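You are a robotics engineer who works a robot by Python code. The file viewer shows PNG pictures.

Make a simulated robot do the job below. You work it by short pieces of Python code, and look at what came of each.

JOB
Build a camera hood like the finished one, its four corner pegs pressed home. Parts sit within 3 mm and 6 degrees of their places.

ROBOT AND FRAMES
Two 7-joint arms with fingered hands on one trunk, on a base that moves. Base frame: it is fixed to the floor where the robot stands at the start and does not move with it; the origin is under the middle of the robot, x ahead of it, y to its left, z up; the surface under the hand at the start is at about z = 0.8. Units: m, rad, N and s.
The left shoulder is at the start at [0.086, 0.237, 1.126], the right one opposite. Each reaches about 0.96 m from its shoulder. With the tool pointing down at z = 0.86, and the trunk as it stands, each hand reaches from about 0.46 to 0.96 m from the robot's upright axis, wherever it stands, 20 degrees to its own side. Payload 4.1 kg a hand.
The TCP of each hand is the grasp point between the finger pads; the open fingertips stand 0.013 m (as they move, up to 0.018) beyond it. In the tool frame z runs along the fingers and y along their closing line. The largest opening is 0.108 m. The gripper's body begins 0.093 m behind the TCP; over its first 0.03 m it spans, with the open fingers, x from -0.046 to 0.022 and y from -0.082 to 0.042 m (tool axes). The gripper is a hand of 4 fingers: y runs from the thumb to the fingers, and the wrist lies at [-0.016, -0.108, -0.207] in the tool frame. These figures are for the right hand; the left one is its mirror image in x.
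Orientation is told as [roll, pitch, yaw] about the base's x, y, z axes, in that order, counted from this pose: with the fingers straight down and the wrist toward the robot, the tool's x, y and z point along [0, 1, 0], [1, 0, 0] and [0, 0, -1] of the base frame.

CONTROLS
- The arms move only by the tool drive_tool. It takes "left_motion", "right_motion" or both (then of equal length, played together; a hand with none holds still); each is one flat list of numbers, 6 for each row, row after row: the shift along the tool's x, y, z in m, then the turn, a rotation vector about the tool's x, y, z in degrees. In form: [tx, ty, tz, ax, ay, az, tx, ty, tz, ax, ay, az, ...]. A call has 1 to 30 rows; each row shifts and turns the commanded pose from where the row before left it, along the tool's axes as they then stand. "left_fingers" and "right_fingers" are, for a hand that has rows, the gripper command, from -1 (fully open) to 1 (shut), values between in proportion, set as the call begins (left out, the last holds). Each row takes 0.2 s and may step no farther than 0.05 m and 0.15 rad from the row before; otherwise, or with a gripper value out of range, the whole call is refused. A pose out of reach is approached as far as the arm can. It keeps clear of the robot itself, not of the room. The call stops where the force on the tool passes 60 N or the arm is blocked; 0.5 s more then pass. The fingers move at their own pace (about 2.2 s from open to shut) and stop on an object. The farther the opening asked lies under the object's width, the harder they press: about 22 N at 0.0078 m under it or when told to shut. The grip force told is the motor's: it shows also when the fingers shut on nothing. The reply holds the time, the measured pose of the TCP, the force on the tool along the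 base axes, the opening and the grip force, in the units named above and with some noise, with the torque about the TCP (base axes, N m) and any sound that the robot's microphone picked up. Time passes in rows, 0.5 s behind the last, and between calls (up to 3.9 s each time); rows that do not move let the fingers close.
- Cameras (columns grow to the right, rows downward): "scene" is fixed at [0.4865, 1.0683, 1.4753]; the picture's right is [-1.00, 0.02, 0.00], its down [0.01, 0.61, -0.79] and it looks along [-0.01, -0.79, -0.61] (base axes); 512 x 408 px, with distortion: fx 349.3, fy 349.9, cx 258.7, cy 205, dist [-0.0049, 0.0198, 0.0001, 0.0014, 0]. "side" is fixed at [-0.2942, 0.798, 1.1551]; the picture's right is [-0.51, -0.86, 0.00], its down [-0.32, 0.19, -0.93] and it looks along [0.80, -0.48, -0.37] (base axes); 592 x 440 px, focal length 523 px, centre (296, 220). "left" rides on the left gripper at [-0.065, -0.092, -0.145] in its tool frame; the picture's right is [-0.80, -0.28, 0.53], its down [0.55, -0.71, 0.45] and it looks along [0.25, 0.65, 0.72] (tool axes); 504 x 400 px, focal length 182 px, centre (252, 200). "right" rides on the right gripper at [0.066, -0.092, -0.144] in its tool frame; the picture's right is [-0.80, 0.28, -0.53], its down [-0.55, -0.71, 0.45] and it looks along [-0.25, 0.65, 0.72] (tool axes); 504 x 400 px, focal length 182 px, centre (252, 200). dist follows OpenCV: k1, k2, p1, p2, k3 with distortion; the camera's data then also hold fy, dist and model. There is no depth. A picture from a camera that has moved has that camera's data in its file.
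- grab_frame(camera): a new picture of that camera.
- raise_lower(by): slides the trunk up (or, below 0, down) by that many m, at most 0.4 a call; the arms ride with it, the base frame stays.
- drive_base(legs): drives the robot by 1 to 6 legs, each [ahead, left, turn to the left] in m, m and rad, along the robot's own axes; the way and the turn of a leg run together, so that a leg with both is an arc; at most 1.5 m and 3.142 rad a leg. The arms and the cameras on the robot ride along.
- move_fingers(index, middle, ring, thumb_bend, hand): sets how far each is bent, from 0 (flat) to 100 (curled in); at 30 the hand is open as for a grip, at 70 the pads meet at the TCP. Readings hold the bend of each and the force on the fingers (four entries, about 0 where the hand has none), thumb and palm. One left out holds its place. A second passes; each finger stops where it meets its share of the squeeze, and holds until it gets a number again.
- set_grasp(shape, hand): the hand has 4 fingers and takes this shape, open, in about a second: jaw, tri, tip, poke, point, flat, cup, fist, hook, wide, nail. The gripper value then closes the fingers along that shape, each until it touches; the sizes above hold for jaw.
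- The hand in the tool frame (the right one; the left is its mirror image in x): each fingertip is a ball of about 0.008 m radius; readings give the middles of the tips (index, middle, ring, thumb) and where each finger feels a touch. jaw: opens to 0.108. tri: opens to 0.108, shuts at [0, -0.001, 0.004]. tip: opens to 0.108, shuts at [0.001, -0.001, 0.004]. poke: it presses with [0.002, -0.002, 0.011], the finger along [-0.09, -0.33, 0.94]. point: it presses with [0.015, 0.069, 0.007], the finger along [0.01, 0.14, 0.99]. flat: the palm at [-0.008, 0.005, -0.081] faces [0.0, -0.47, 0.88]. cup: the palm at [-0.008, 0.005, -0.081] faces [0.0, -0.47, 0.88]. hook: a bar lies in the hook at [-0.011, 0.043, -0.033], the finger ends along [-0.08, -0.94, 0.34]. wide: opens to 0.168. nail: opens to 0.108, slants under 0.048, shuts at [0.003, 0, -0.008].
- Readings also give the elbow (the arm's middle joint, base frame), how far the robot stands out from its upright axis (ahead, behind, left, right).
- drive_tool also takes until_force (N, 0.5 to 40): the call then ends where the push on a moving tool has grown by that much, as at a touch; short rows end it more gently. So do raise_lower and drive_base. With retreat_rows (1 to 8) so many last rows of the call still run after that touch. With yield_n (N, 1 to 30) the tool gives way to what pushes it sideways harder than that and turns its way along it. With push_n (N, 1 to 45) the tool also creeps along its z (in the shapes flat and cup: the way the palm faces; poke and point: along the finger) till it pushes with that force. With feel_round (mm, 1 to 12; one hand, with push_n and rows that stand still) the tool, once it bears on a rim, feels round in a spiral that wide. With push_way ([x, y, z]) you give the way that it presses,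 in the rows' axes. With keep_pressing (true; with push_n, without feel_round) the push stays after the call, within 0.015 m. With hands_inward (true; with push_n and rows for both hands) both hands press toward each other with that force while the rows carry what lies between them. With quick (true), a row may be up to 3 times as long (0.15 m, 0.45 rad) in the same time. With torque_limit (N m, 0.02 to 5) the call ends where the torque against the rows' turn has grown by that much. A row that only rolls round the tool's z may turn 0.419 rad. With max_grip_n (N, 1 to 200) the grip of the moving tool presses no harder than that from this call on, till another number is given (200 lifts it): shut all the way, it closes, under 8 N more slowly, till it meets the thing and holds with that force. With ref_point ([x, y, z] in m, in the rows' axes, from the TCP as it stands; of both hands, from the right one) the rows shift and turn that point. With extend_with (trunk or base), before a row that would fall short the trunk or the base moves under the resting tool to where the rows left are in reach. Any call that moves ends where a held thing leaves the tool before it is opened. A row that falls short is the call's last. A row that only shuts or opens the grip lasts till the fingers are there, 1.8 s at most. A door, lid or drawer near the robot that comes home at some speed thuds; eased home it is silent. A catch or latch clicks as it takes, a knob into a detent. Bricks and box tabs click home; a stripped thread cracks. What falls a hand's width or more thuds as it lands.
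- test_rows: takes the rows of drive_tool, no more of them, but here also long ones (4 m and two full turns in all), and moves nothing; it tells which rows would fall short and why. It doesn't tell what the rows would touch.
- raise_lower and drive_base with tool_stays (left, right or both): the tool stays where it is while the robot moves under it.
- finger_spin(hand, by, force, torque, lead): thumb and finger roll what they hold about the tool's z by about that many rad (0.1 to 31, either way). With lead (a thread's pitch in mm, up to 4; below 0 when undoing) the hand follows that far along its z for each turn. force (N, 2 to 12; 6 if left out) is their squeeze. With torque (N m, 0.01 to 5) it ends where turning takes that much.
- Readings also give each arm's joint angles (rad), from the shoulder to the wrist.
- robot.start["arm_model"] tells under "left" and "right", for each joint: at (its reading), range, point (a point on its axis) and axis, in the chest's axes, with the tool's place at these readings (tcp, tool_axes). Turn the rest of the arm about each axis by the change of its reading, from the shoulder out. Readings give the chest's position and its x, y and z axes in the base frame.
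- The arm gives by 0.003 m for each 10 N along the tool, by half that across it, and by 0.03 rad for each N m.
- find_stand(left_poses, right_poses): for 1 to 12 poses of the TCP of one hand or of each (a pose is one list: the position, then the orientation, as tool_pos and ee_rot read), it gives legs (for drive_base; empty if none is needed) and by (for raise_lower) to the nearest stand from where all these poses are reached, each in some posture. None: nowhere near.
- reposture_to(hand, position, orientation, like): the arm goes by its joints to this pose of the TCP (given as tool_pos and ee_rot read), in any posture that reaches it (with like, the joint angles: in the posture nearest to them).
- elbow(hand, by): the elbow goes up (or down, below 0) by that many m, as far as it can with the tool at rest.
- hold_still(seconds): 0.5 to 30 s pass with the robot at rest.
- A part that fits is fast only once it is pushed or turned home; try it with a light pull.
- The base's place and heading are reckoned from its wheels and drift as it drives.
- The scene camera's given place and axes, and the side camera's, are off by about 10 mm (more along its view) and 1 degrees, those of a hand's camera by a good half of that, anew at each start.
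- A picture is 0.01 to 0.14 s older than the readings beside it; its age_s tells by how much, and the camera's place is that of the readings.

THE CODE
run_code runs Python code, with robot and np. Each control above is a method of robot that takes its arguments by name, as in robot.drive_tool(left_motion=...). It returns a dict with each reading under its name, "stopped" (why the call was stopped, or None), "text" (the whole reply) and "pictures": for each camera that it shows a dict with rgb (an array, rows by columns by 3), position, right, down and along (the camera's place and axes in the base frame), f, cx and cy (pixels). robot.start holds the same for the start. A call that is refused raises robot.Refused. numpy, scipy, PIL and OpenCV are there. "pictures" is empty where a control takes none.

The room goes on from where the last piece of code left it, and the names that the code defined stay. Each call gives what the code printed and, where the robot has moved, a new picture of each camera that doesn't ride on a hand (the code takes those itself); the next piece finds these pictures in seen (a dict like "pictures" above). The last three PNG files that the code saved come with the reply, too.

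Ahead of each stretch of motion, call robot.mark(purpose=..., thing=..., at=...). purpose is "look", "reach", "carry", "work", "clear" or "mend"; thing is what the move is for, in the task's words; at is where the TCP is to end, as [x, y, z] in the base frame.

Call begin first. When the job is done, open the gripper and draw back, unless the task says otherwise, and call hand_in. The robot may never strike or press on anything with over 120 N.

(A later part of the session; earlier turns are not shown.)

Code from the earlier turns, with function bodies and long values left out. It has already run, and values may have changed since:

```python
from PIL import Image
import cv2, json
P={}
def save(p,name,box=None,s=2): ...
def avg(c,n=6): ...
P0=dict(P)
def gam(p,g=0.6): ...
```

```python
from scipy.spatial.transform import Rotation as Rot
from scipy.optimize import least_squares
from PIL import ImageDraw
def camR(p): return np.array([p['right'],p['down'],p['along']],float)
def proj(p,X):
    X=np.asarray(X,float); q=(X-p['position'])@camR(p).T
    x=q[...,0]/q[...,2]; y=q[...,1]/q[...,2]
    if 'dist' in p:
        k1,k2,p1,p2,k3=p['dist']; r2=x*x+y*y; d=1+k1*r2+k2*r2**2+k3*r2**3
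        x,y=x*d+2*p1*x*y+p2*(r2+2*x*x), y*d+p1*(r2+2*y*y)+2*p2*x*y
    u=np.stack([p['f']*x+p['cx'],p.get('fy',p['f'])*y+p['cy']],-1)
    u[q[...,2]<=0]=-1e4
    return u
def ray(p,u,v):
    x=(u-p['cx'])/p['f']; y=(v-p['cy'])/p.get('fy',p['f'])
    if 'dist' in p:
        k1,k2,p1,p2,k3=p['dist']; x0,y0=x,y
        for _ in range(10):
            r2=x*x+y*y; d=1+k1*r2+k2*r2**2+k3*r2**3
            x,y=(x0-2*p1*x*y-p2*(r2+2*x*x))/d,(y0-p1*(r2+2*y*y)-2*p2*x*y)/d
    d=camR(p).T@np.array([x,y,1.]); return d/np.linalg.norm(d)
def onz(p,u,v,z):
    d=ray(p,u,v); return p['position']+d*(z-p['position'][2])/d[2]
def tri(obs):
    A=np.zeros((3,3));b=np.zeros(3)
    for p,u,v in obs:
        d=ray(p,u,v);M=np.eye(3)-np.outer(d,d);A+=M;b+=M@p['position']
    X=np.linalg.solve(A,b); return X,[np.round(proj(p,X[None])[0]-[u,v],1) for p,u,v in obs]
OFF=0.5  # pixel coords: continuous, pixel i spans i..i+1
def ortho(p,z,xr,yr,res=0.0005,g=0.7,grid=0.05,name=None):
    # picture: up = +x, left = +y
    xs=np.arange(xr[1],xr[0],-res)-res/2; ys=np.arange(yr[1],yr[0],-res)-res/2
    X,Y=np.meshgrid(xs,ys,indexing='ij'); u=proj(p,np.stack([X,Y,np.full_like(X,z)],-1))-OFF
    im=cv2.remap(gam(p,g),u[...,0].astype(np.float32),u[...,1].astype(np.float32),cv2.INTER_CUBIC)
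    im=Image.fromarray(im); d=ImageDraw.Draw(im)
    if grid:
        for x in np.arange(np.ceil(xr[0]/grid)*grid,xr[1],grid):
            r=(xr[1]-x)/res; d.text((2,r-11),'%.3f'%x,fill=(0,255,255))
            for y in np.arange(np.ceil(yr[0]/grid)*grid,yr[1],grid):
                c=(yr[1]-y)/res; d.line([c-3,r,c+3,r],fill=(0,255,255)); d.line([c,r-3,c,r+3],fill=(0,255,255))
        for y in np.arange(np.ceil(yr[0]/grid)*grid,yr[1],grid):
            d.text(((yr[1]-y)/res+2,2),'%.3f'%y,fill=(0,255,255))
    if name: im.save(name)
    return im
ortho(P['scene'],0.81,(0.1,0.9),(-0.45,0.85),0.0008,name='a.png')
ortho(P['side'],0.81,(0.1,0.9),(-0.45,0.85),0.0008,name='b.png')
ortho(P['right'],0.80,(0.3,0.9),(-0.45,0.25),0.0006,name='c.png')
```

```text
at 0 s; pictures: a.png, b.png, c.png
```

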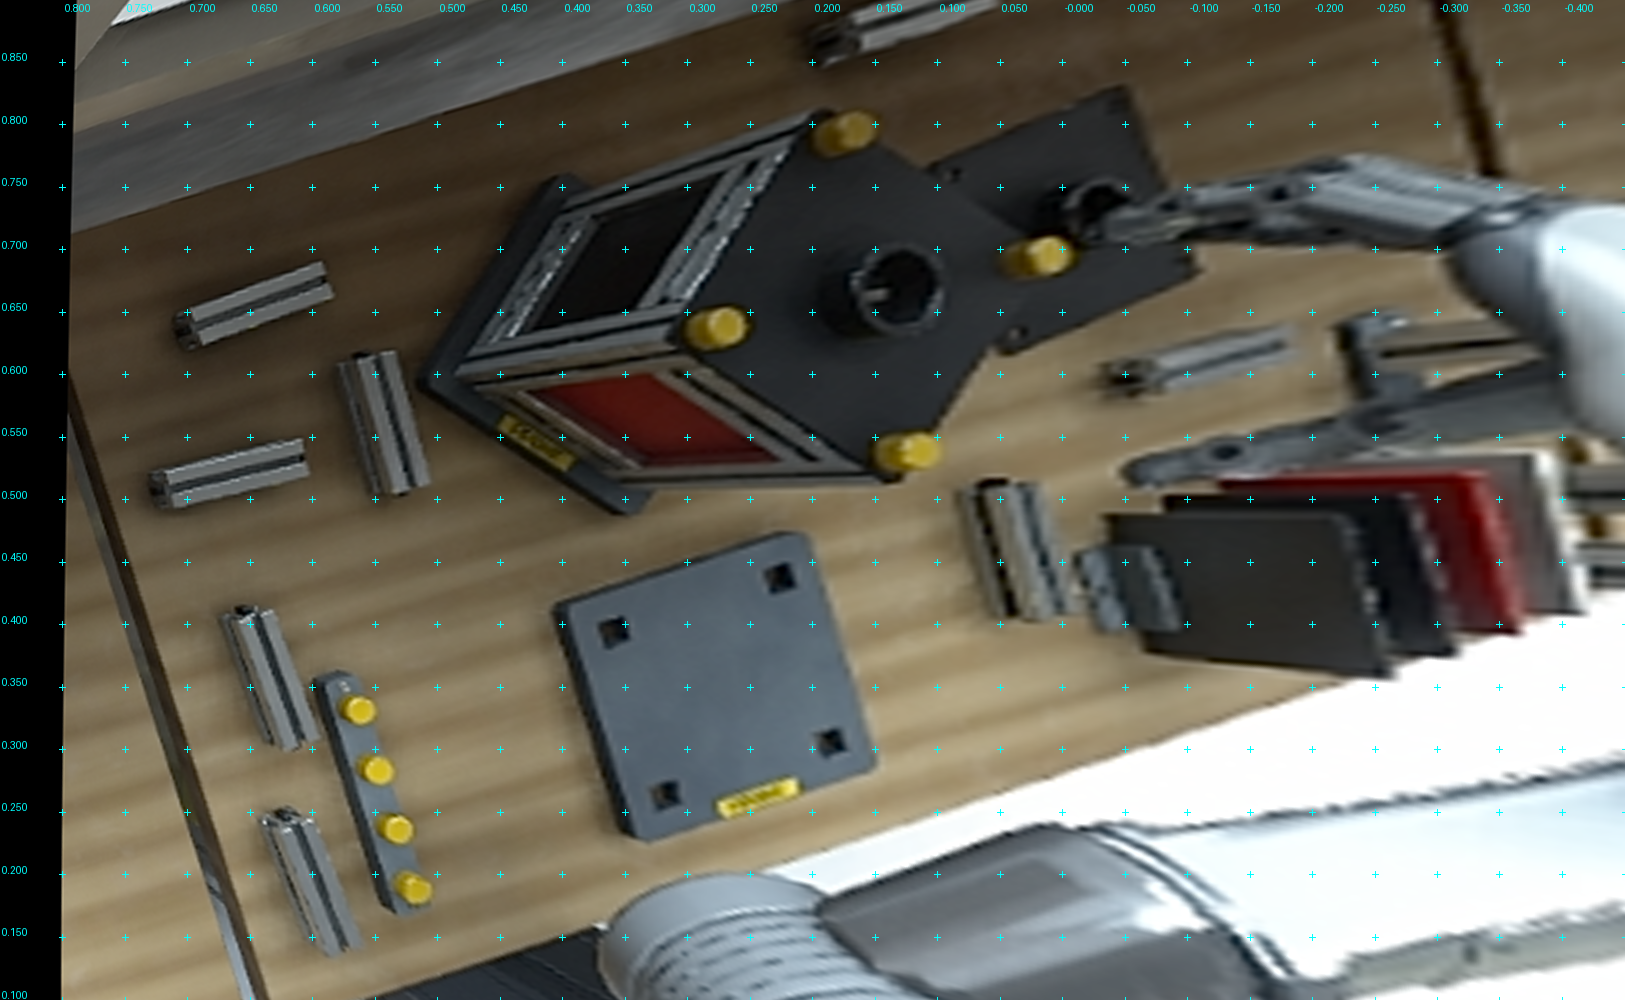

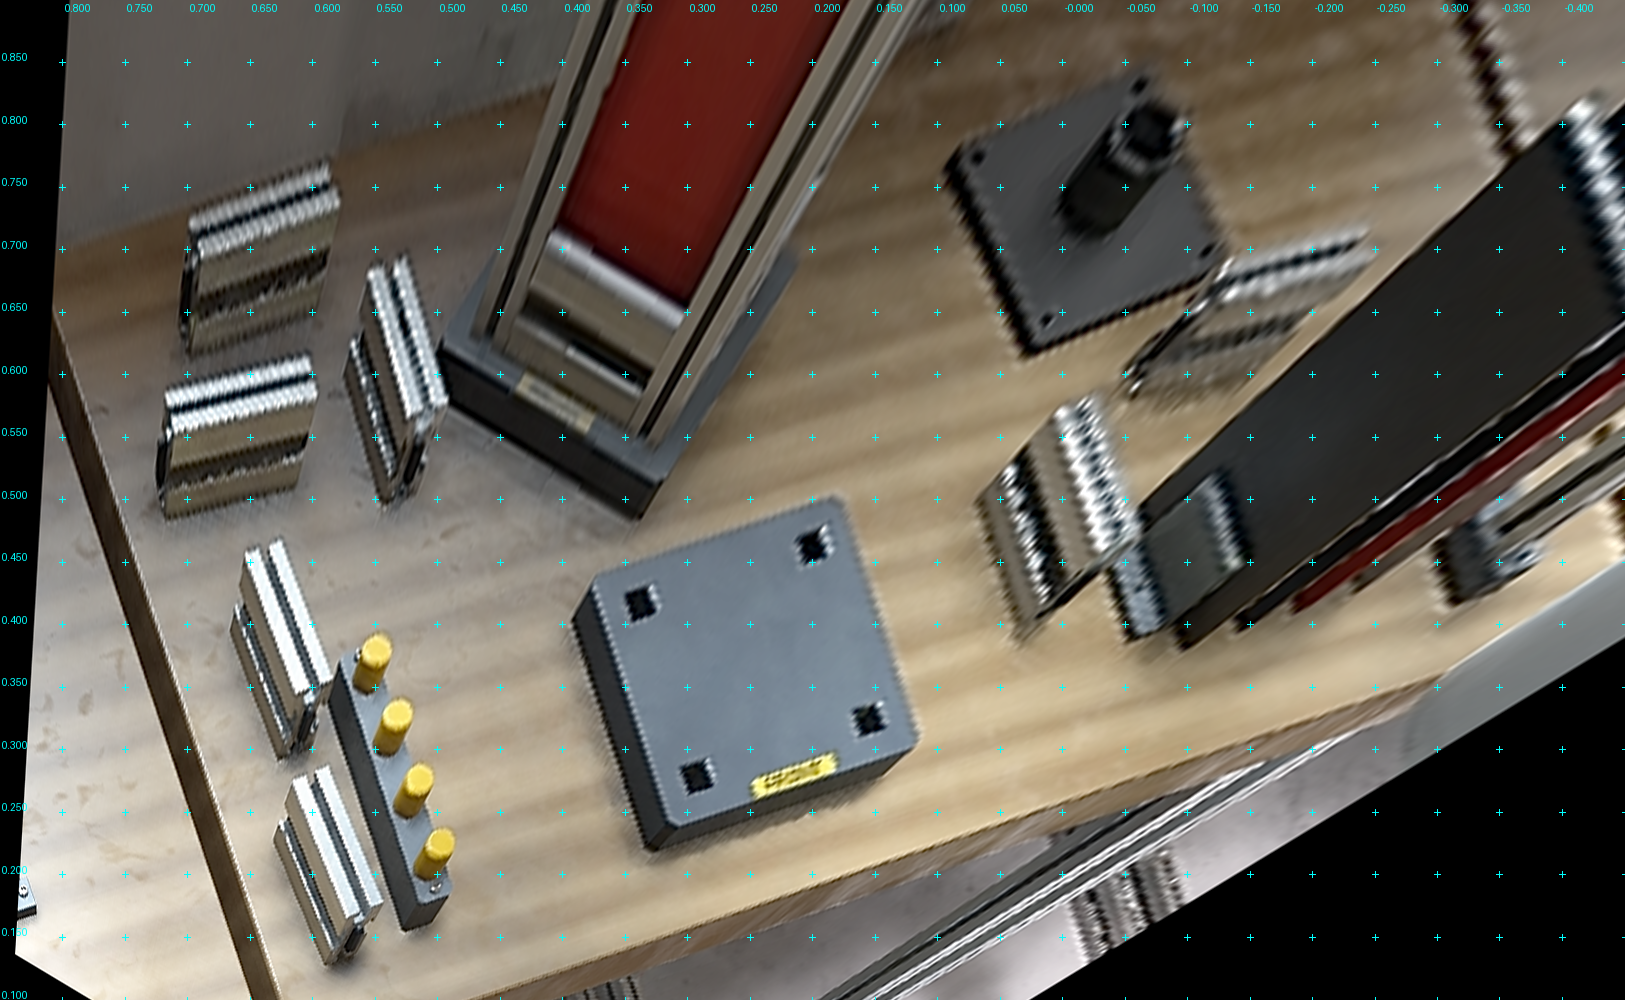

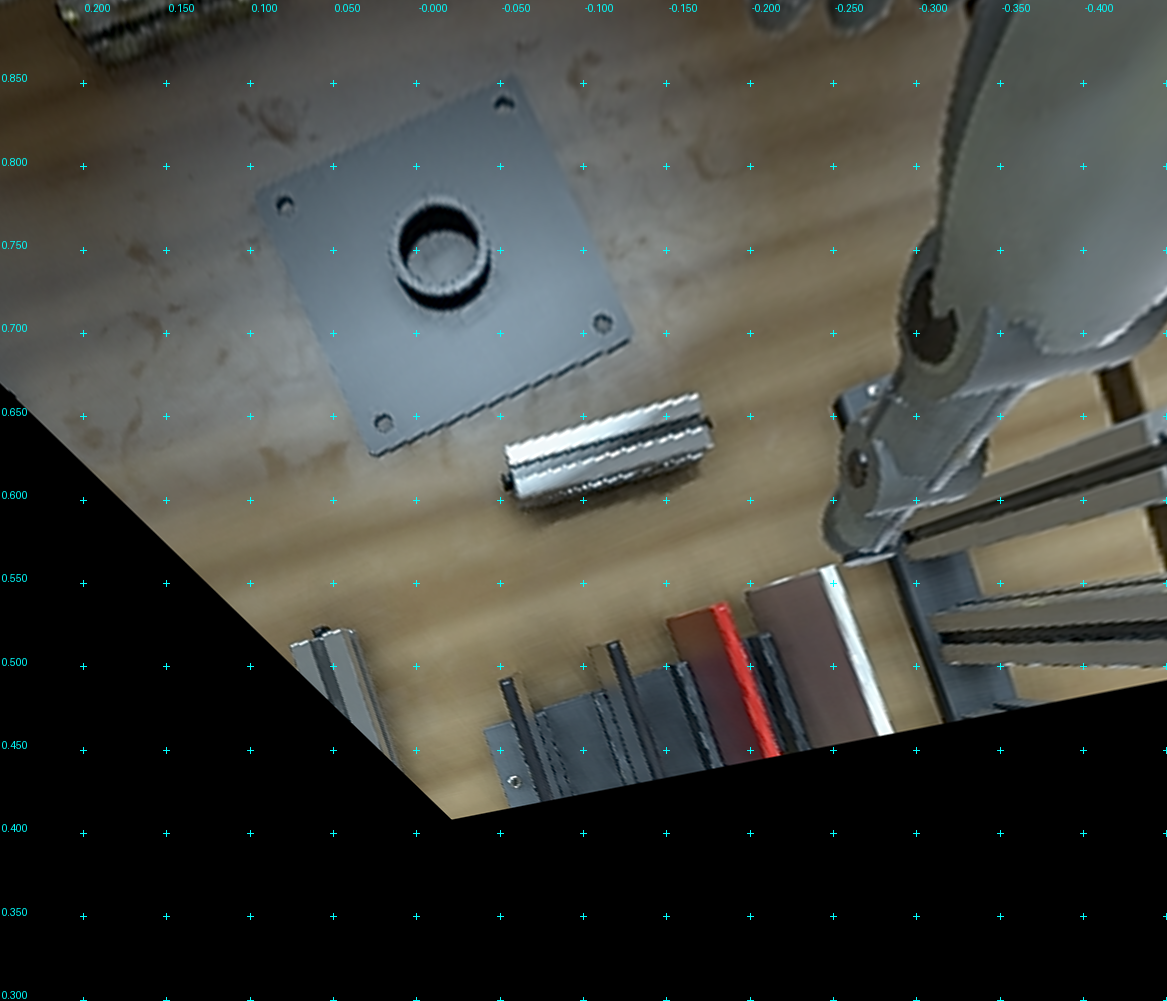

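```python
def zoom(p,box,s,name=None,g=0.7,pts=None,lines=None,step=10):
    im=Image.fromarray(gam(p,g)).crop(box); im=im.resize((im.width*s,im.height*s),Image.BICUBIC); d=ImageDraw.Draw(im)
    if step:
      for u in range((box[0]//step+1)*step,box[2],step):
        d.line([(u-box[0])*s,0,(u-box[0])*s,6],fill=(0,255,255)); d.text(((u-box[0])*s+2,6),str(u),fill=(0,255,255))
      for v in range((box[1]//step+1)*step,box[3],step):
        d.line([0,(v-box[1])*s,6,(v-box[1])*s],fill=(0,255,255)); d.text((8,(v-box[1])*s-4),str(v),fill=(0,255,255))
    if pts is not None:
        for u,v in proj(p,np.array(pts)):
            x,y=(u-box[0])*s,(v-box[1])*s; d.line([x-4,y,x+4,y],fill=(255,0,255)); d.line([x,y-4,x,y+4],fill=(255,0,255))
    if lines is not None:
        for L in lines:
            uv=proj(p,np.array(L)); 
            if uv.min()>-5000: d.line([((u-box[0])*s,(v-box[1])*s) for u,v in uv],fill=(0,255,0))
    if name: im.save(name)
    return im
zoom(P['scene'],(240,180,400,330),8,'a.png')
zoom(P['side'],(280,130,460,280),8,'b.png')
zoom(P['left'],(340,80,504,400),4,'c.png')
```

```text
at 0 s; pictures: a.png, b.png, c.png
```

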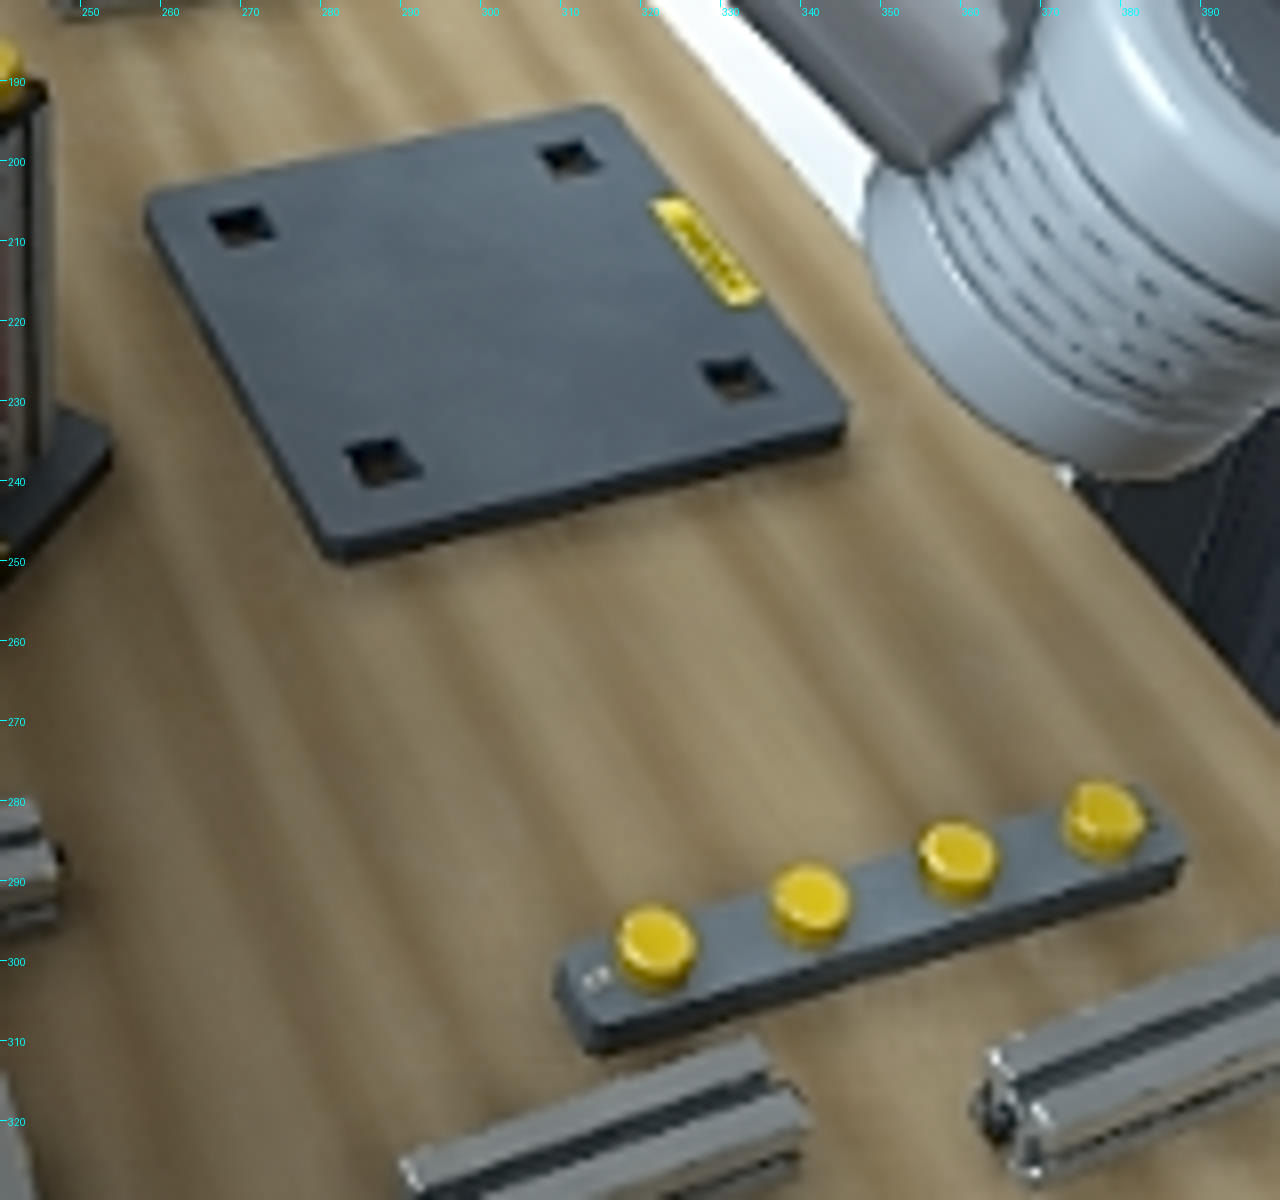

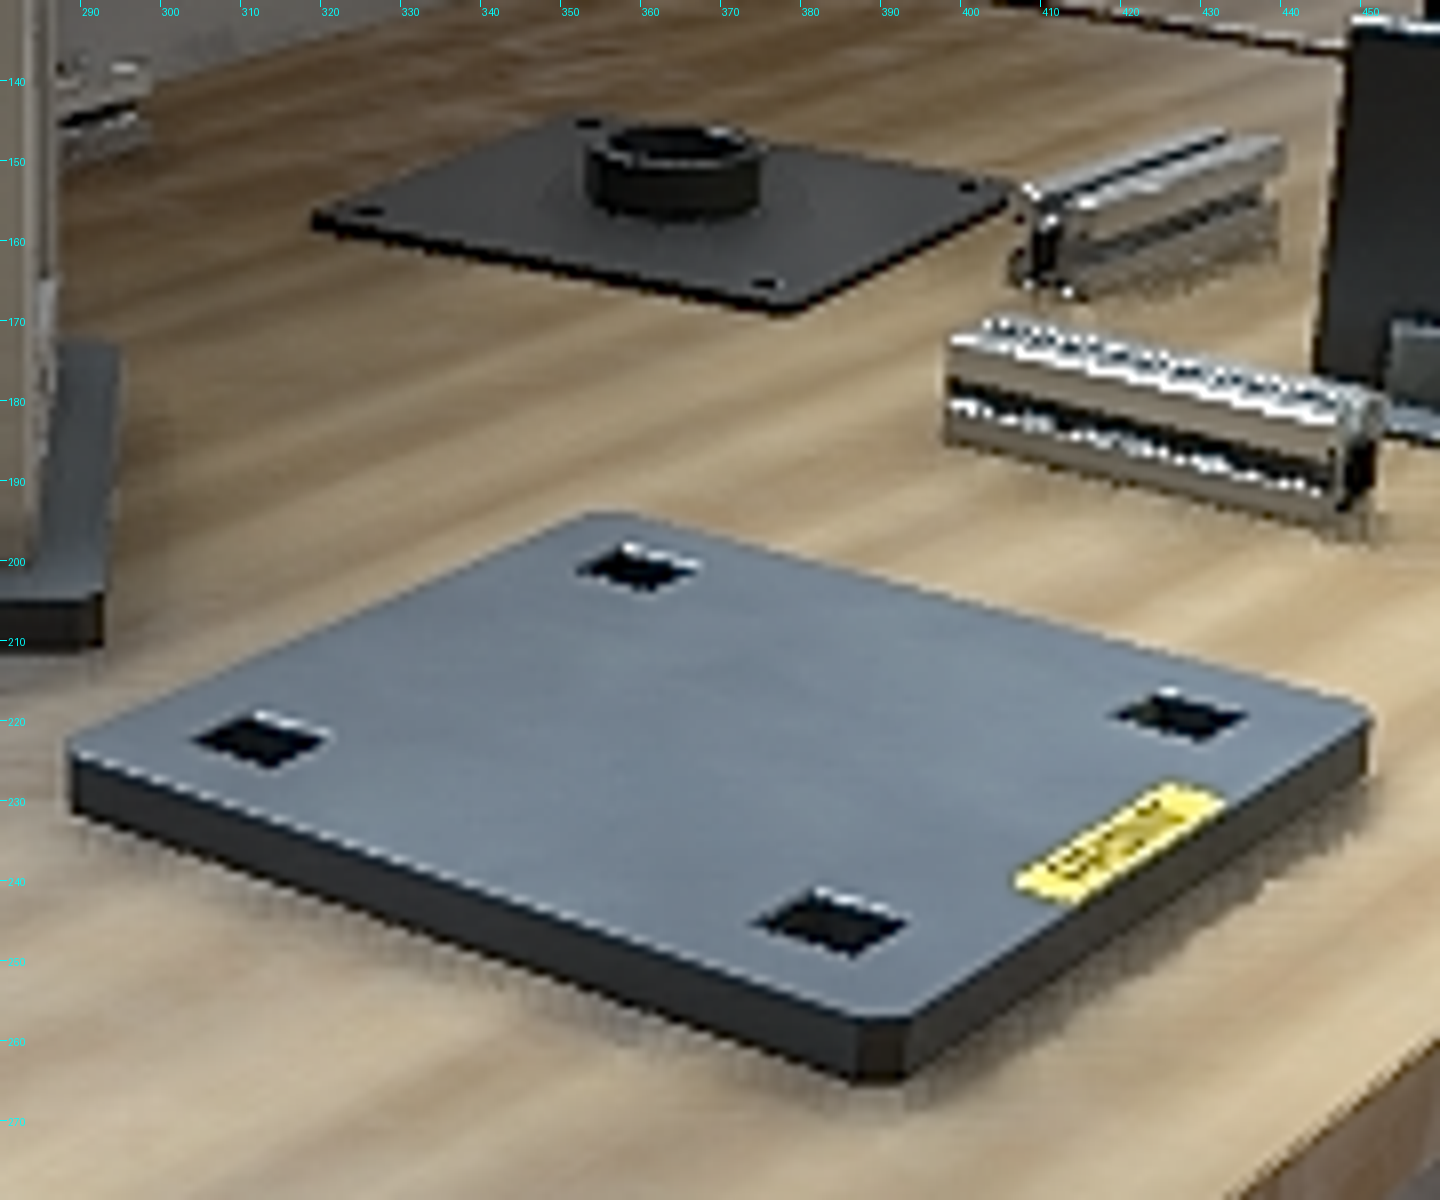

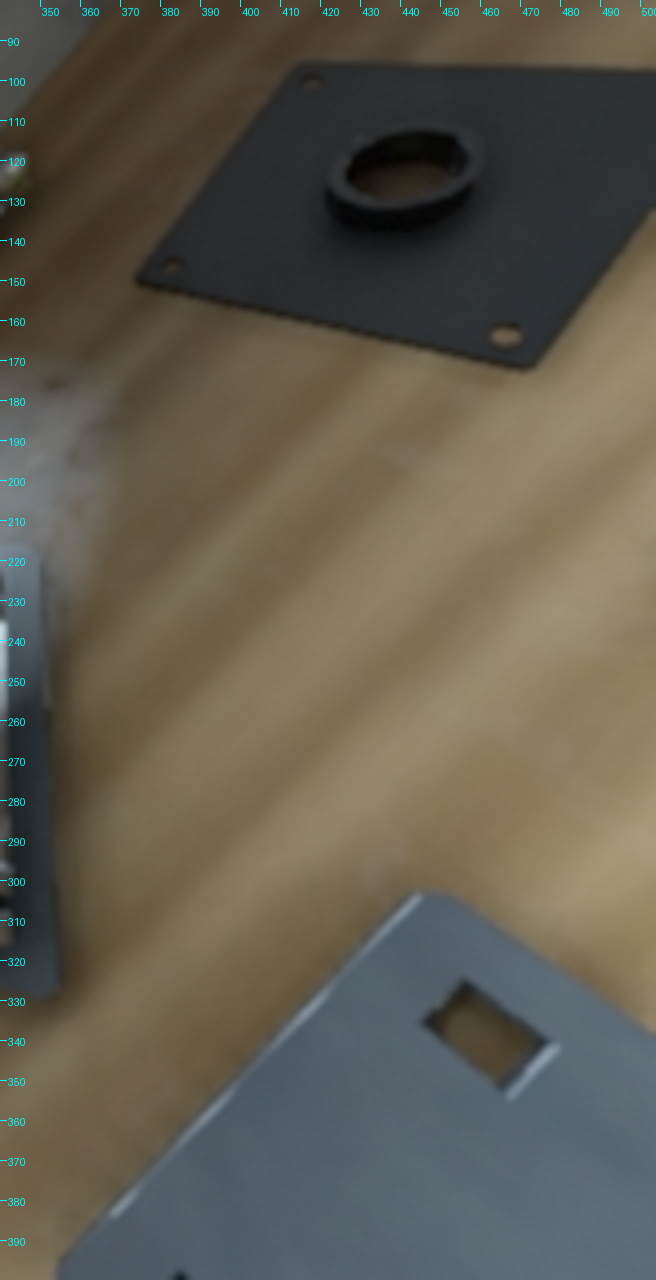

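```python
obs0={'scene':{'PBR':(270.25,208.1),'PFR':(311.4,199.9),'PFL':(332.25,227.25),'PBL':(288.0,237.75),
 'g1':(322.1,297.25),'g2':(341.5,291.9),'g3':(360,286.6),'g4':(378.2,281.5),
 'MFL':(203.3,217.8),'MFR':(238.4,187.8),'MBR':(195.2,171.1),'MBL':(157.6,197.8),
 'LFL':(212,175),'LBL':(173.1,183.8),'LBR':(164.7,164.2)},
 'side':{'PBR':(359.75,200.9),'PFR':(427.5,219.4),'PFL':(383.75,245.1),'PBL':(312.75,222.4),
 'LBL':(325.9,156.4),'LBR':(353.5,145.4),'LFR':(401,153.4),'LFL':(375.5,165.5),
 'g1':(208,257.8),'g2':(232.4,268.6),'g3':(259.4,280.4),'g4':(289.2,293.4),
 'MFL':(196.75,110),'MFR':(275.6,110.25),'MBR':(279.5,97.6)},
 'left':{'LBR':(417.75,100.5),'LBL':(383,146.5),'LFL':(466.5,163.75),'PBR':(462.2,339),'MBR':(309.4,194),'MFR':(303.3,299.3)},
 'right':{'LBL':(143.2,154),'LBR':(206,172),'LFR':(202.4,223.2),'LFL':(126.4,211.6)}}
def corr(p,d):
    q=dict(p); R=camR(p); 
    U,_,Vt=np.linalg.svd(R); R=U@Vt
    q['position']=np.array(p['position'])+R.T@d[:3]
    R2=Rot.from_rotvec(d[3:6]).as_matrix()@R
    q['right'],q['down'],q['along']=R2; return q
SG={'FL':(-1,1),'FR':(-1,-1),'BL':(1,1),'BR':(1,-1)}
def Rz(a): return np.array([[np.cos(a),-np.sin(a),0],[np.sin(a),np.cos(a),0],[0,0,1]])
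def pts0(x):
    s=x[0]; o={}
    for k,i in (('P',1),('L',5),('M',9)):
        for n,(a,b) in SG.items(): o[k+n]=x[i:i+3]+Rz(x[i+3])@np.array([a*s/2,b*s/2,0])
    for j in range(4): o['g%d'%(j+1)]=x[13:16]+Rz(x[16])@np.array([(1.5-j)*x[17],0,0])
    return o
cams=['scene','side','left','right']
def res(x):
    o=pts0(x); r=[]
    for i,c in enumerate(cams):
        d=x[18+6*i:24+6*i]; q=corr(P0[c],d)
        for n,uv in obs0[c].items(): r+=list((proj(q,o[n][None])[0]-uv)/0.35)
        k=1 if i<2 else 0.55
        r+=list(d[:3]/(k*np.array([0.006,0.006,0.01])))+list(d[3:]/(k*0.012))
    return np.array(r)
x0=np.r_[0.14,0.35,0.27,0.82,0.3, 0.73,0,0.81,0.4, 0.62,0.36,0.99,-0.55, 0.26,0.55,0.84,0.3,0.05,np.zeros(24)]
S=least_squares(res,x0); x=S.x
np.set_printoptions(precision=4,suppress=True,linewidth=160)
sd=np.sqrt(np.diag(np.linalg.inv(S.jac.T@S.jac)))
print(x[:18]);print(sd[:18]);print(x[18:].reshape(4,6)); print(np.sqrt(np.mean(S.fun**2)))
CAL={c:x[18+6*i:24+6*i].copy() for i,c in enumerate(cams)}
C0={c:corr(P0[c],CAL[c]) for c in cams}
print(np.degrees(x[[4,8,12,16]]))
```

```text
[ 0.1399  0.3503  0.2643  0.8157  0.3233  0.7334 -0.0172  0.8049  0.4167  0.6249  0.3717  0.9822 -0.5557  0.2601  0.5419  0.8289  0.326   0.05  ]
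[0.0009 0.0029 0.0025 0.0037 0.0049 0.0039 0.0032 0.004  0.0041 0.003  0.0026 0.0031 0.0045 0.003  0.0031 0.0036 0.006  0.0004]
[[ 0.0005 -0.0069 -0.0074 -0.0001  0.0031  0.0173]
 [ 0.001   0.0032  0.0033  0.0029  0.0022  0.0049]
 [-0.0019 -0.0025 -0.0006 -0.0019  0.0055  0.0008]
 [-0.003   0.0024  0.0029  0.0065  0.0021 -0.0052]]
0.4525559124832644
[ 18.5262  23.8734 -31.8403  18.6812]
at 0 s; pictures: none, as the robot has not moved
```

```python
def box(c,half,R=np.eye(3)):
    c=np.array(c,float); h=np.array(half,float); L=[]
    V=lambda a,b,d:c+R@(h*[a,b,d])
    for d in(-1,1): L.append([V(-1,-1,d),V(1,-1,d),V(1,1,d),V(-1,1,d),V(-1,-1,d)])
    for a in(-1,1):
        for b in(-1,1): L.append([V(a,b,-1),V(a,b,1)])
    return L
M=x[9:12].copy(); My=x[12]; RM=Rz(My)
# heights on the model's front face, from the side camera
def onplane(p,u,v,p0,n):
    d=ray(p,u,v); return p['position']+d*((p0-p['position'])@n)/(d@n)
def loc(X): return RM.T@(X-np.r_[M[:2],0])
fp=np.r_[M[:2],0]+RM@[-0.085,0,0]
for nm,(a,b) in dict(lidtopL=(146,312),postTopL=(146,328),railinL=(280,335),railbotL=(292,466),lowtopL=(313,846),lowbotL=(316,962),postbotL=(190,962),postTopR=(908,335),railinR=(773,338),railbotR=(775,470),lowtopR=(784,849),postbotR=(910,968),slotL=(193,330),slotL2=(224,330),slotr=(828,338),slotr2=(857,338)).items():
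    print(nm,loc(onplane(C0['side'],170+a/8,80+b/8,fp,RM[:,0])))
fp=np.r_[M[:2],0]+RM@[-0.10,0,0]
for nm,(a,b) in dict(pt=(500,997),pb=(500,1045),l=(106,990),r=(985,995)).items(): print(nm,loc(onplane(C0['side'],170+a/8,80+b/8,fp,RM[:,0])))
zoom(C0['side'],(430,80,570,200),10,'a.png')
zoom(C0['right'],(220,250,350,400),9,'b.png')
zoom(C0['scene'],(200,90,300,190),12,'c.png',g=0.6)
```

```text
lidtopL [-0.085   0.0834  0.9687]
postTopL [-0.085   0.0836  0.9651]
railinL [-0.085   0.054   0.9638]
railbotL [-0.085   0.0531  0.9345]
lowtopL [-0.085   0.0537  0.8452]
lowbotL [-0.085   0.0546  0.8166]
postbotL [-0.085   0.0843  0.8163]
postTopR [-0.085  -0.0848  0.9649]
railinR [-0.085 -0.055  0.964]
railbotR [-0.085  -0.055   0.9344]
lowtopR [-0.085  -0.0555  0.8455]
postbotR [-0.085  -0.0845  0.8166]
slotL [-0.085   0.0732  0.9648]
slotL2 [-0.085   0.0664  0.9648]
slotr [-0.085  -0.0672  0.9641]
slotr2 [-0.085  -0.0736  0.9641]
pt [-0.1     0.0096  0.8139]
pb [-0.1     0.0101  0.8021]
l [-0.1     0.1008  0.8147]
r [-0.1    -0.1024  0.8156]
at 0 s; pictures: a.png, b.png, c.png
```

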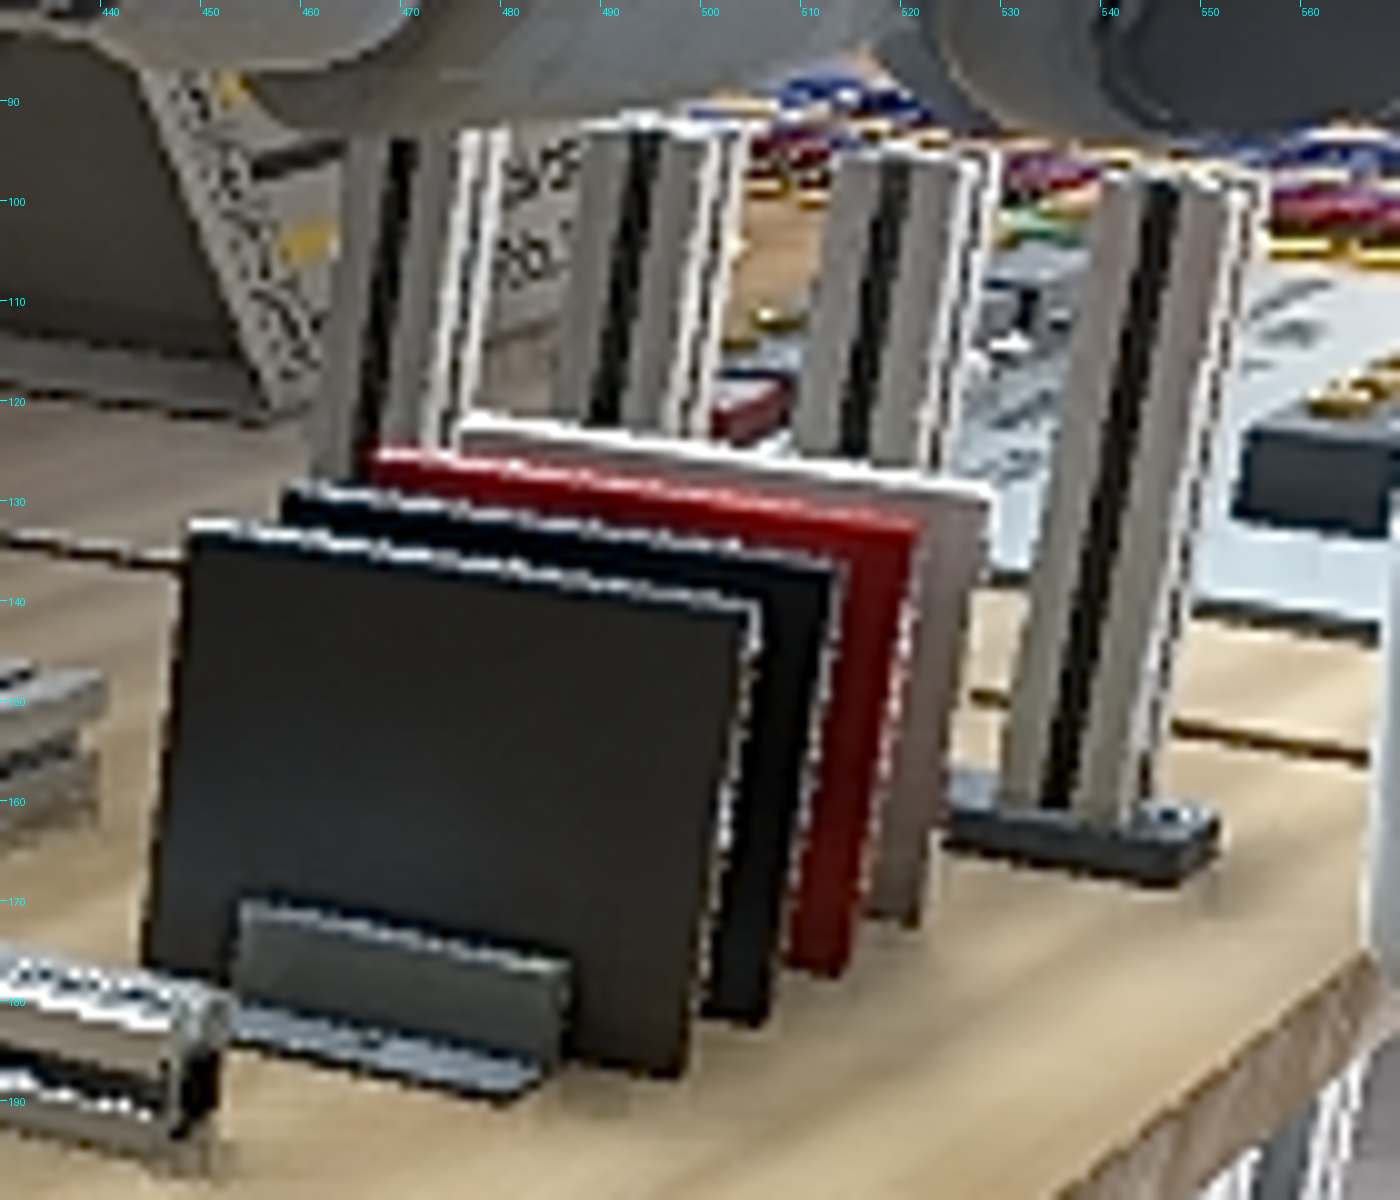

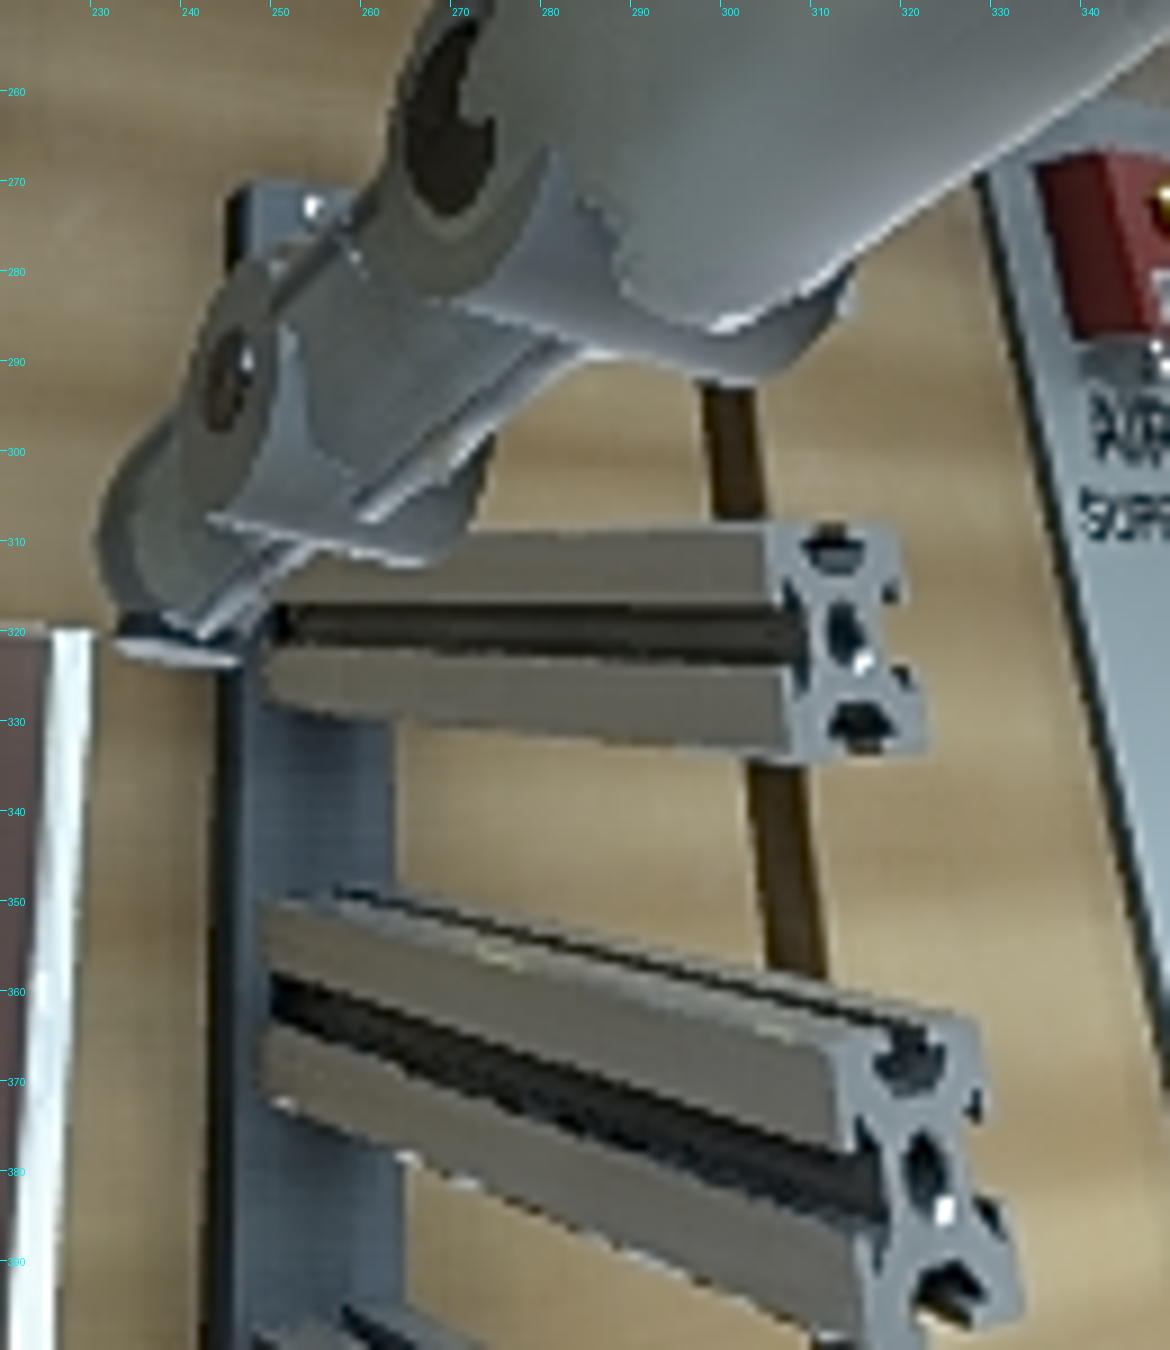

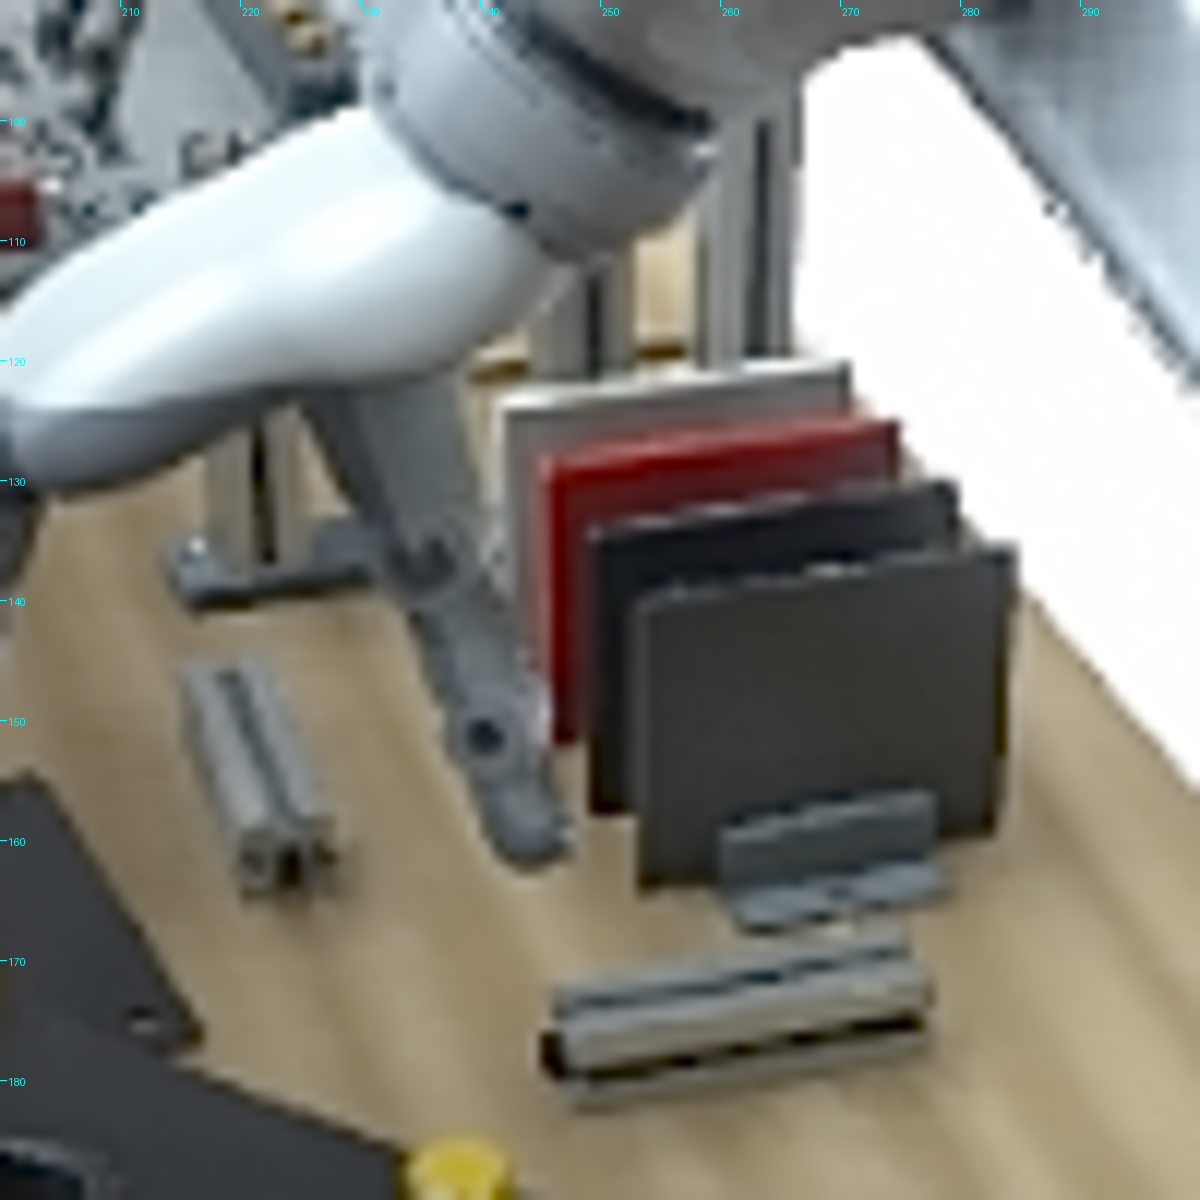

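```python
sc,sd_,lf,rt=[C0[c] for c in cams]
print('post2',tri([(rt,314.2,321.1),(sd_,496.2,92.5)]))
print('post3',tri([(rt,323,380.9),(sd_,521.3,95.2)]))
print('post4',onz(sd_,548.5,97.5,0.965))
for n,a,b,c,d,e in [('k1',(449,132.5),(253,140),(96.5,321.5),(505.5,140.7),(284.75,135.7)),('k2',(458.5,128.7),(248.9,133.9),(149.25,321.5),(514.3,136.8),(279.8,130.2)),
  ('red',(467.2,125.3),(245,128.3),(192.25,320.5),(522,132.7),(275,125.2)),('wh',(475.5,122),(241.4,123.3),(227.75,320.25),(529.3,129),(270.9,120.2))]:
    A=tri([(sd_,*a),(sc,*b),(rt,*c)]);B=tri([(sd_,*d),(sc,*e)]); print(n,A,B,np.linalg.norm(A[0]-B[0]))
print('panel bottom',tri([(sd_,498.5,187.7),(sc,283.2,159.6)]))
ortho(sc,0.833,(0.1,0.95),(-0.2,0.8),0.0007,name='a.png')
ortho(sd_,0.833,(0.1,0.95),(-0.2,0.8),0.0007,name='b.png')
ortho(rt,0.833,(0.4,0.95),(-0.2,0.3),0.0005,name='c.png')
```

```text
post2 (array([ 0.5758, -0.2918,  0.9615]), [array([-0.3, -0.4]), array([ 0.2, -0.1])])
post3 (array([ 0.5191, -0.3118,  0.9612]), [array([-0.4, -0.6]), array([ 0.3, -0.1])])
post4 [ 0.4485 -0.3121  0.965 ]
k1 (array([ 0.4955, -0.0569,  0.9048]), [array([-0. , -0.4]), array([0.1, 0.2]), array([ 0.5, -0.1])]) (array([ 0.38  , -0.0949,  0.9051]), [array([-0.1,  0.2]), array([ 0. , -0.1])]) 0.12155226345390102
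k2 (array([ 0.5109, -0.1024,  0.9055]), [array([ 0.2, -0.5]), array([0.1, 0.3]), array([ 0.5, -0.4])]) (array([ 0.3957, -0.1416,  0.9044]), [array([-0.2,  0.2]), array([ 0. , -0.1])]) 0.12170537857960308
red (array([ 0.5267, -0.1475,  0.9058]), [array([ 0.3, -0.6]), array([0. , 0.4]), array([ 0.3, -0.3])]) (array([ 0.4118, -0.1865,  0.9043]), [array([-0.3,  0.5]), array([ 0.1, -0.3])]) 0.12140811255596587
wh (array([ 0.5422, -0.1926,  0.9057]), [array([ 0.4, -0.4]), array([-0. ,  0.3]), array([-0.1, -0.4])]) (array([ 0.4264, -0.2301,  0.905 ]), [array([-0.3,  0.4]), array([ 0.1, -0.3])]) 0.12178273088884733
panel bottom (array([ 0.38  , -0.0956,  0.8051]), [array([-0.3,  0.4]), array([ 0.1, -0.3])])
at 0 s; pictures: a.png, b.png, c.png
```

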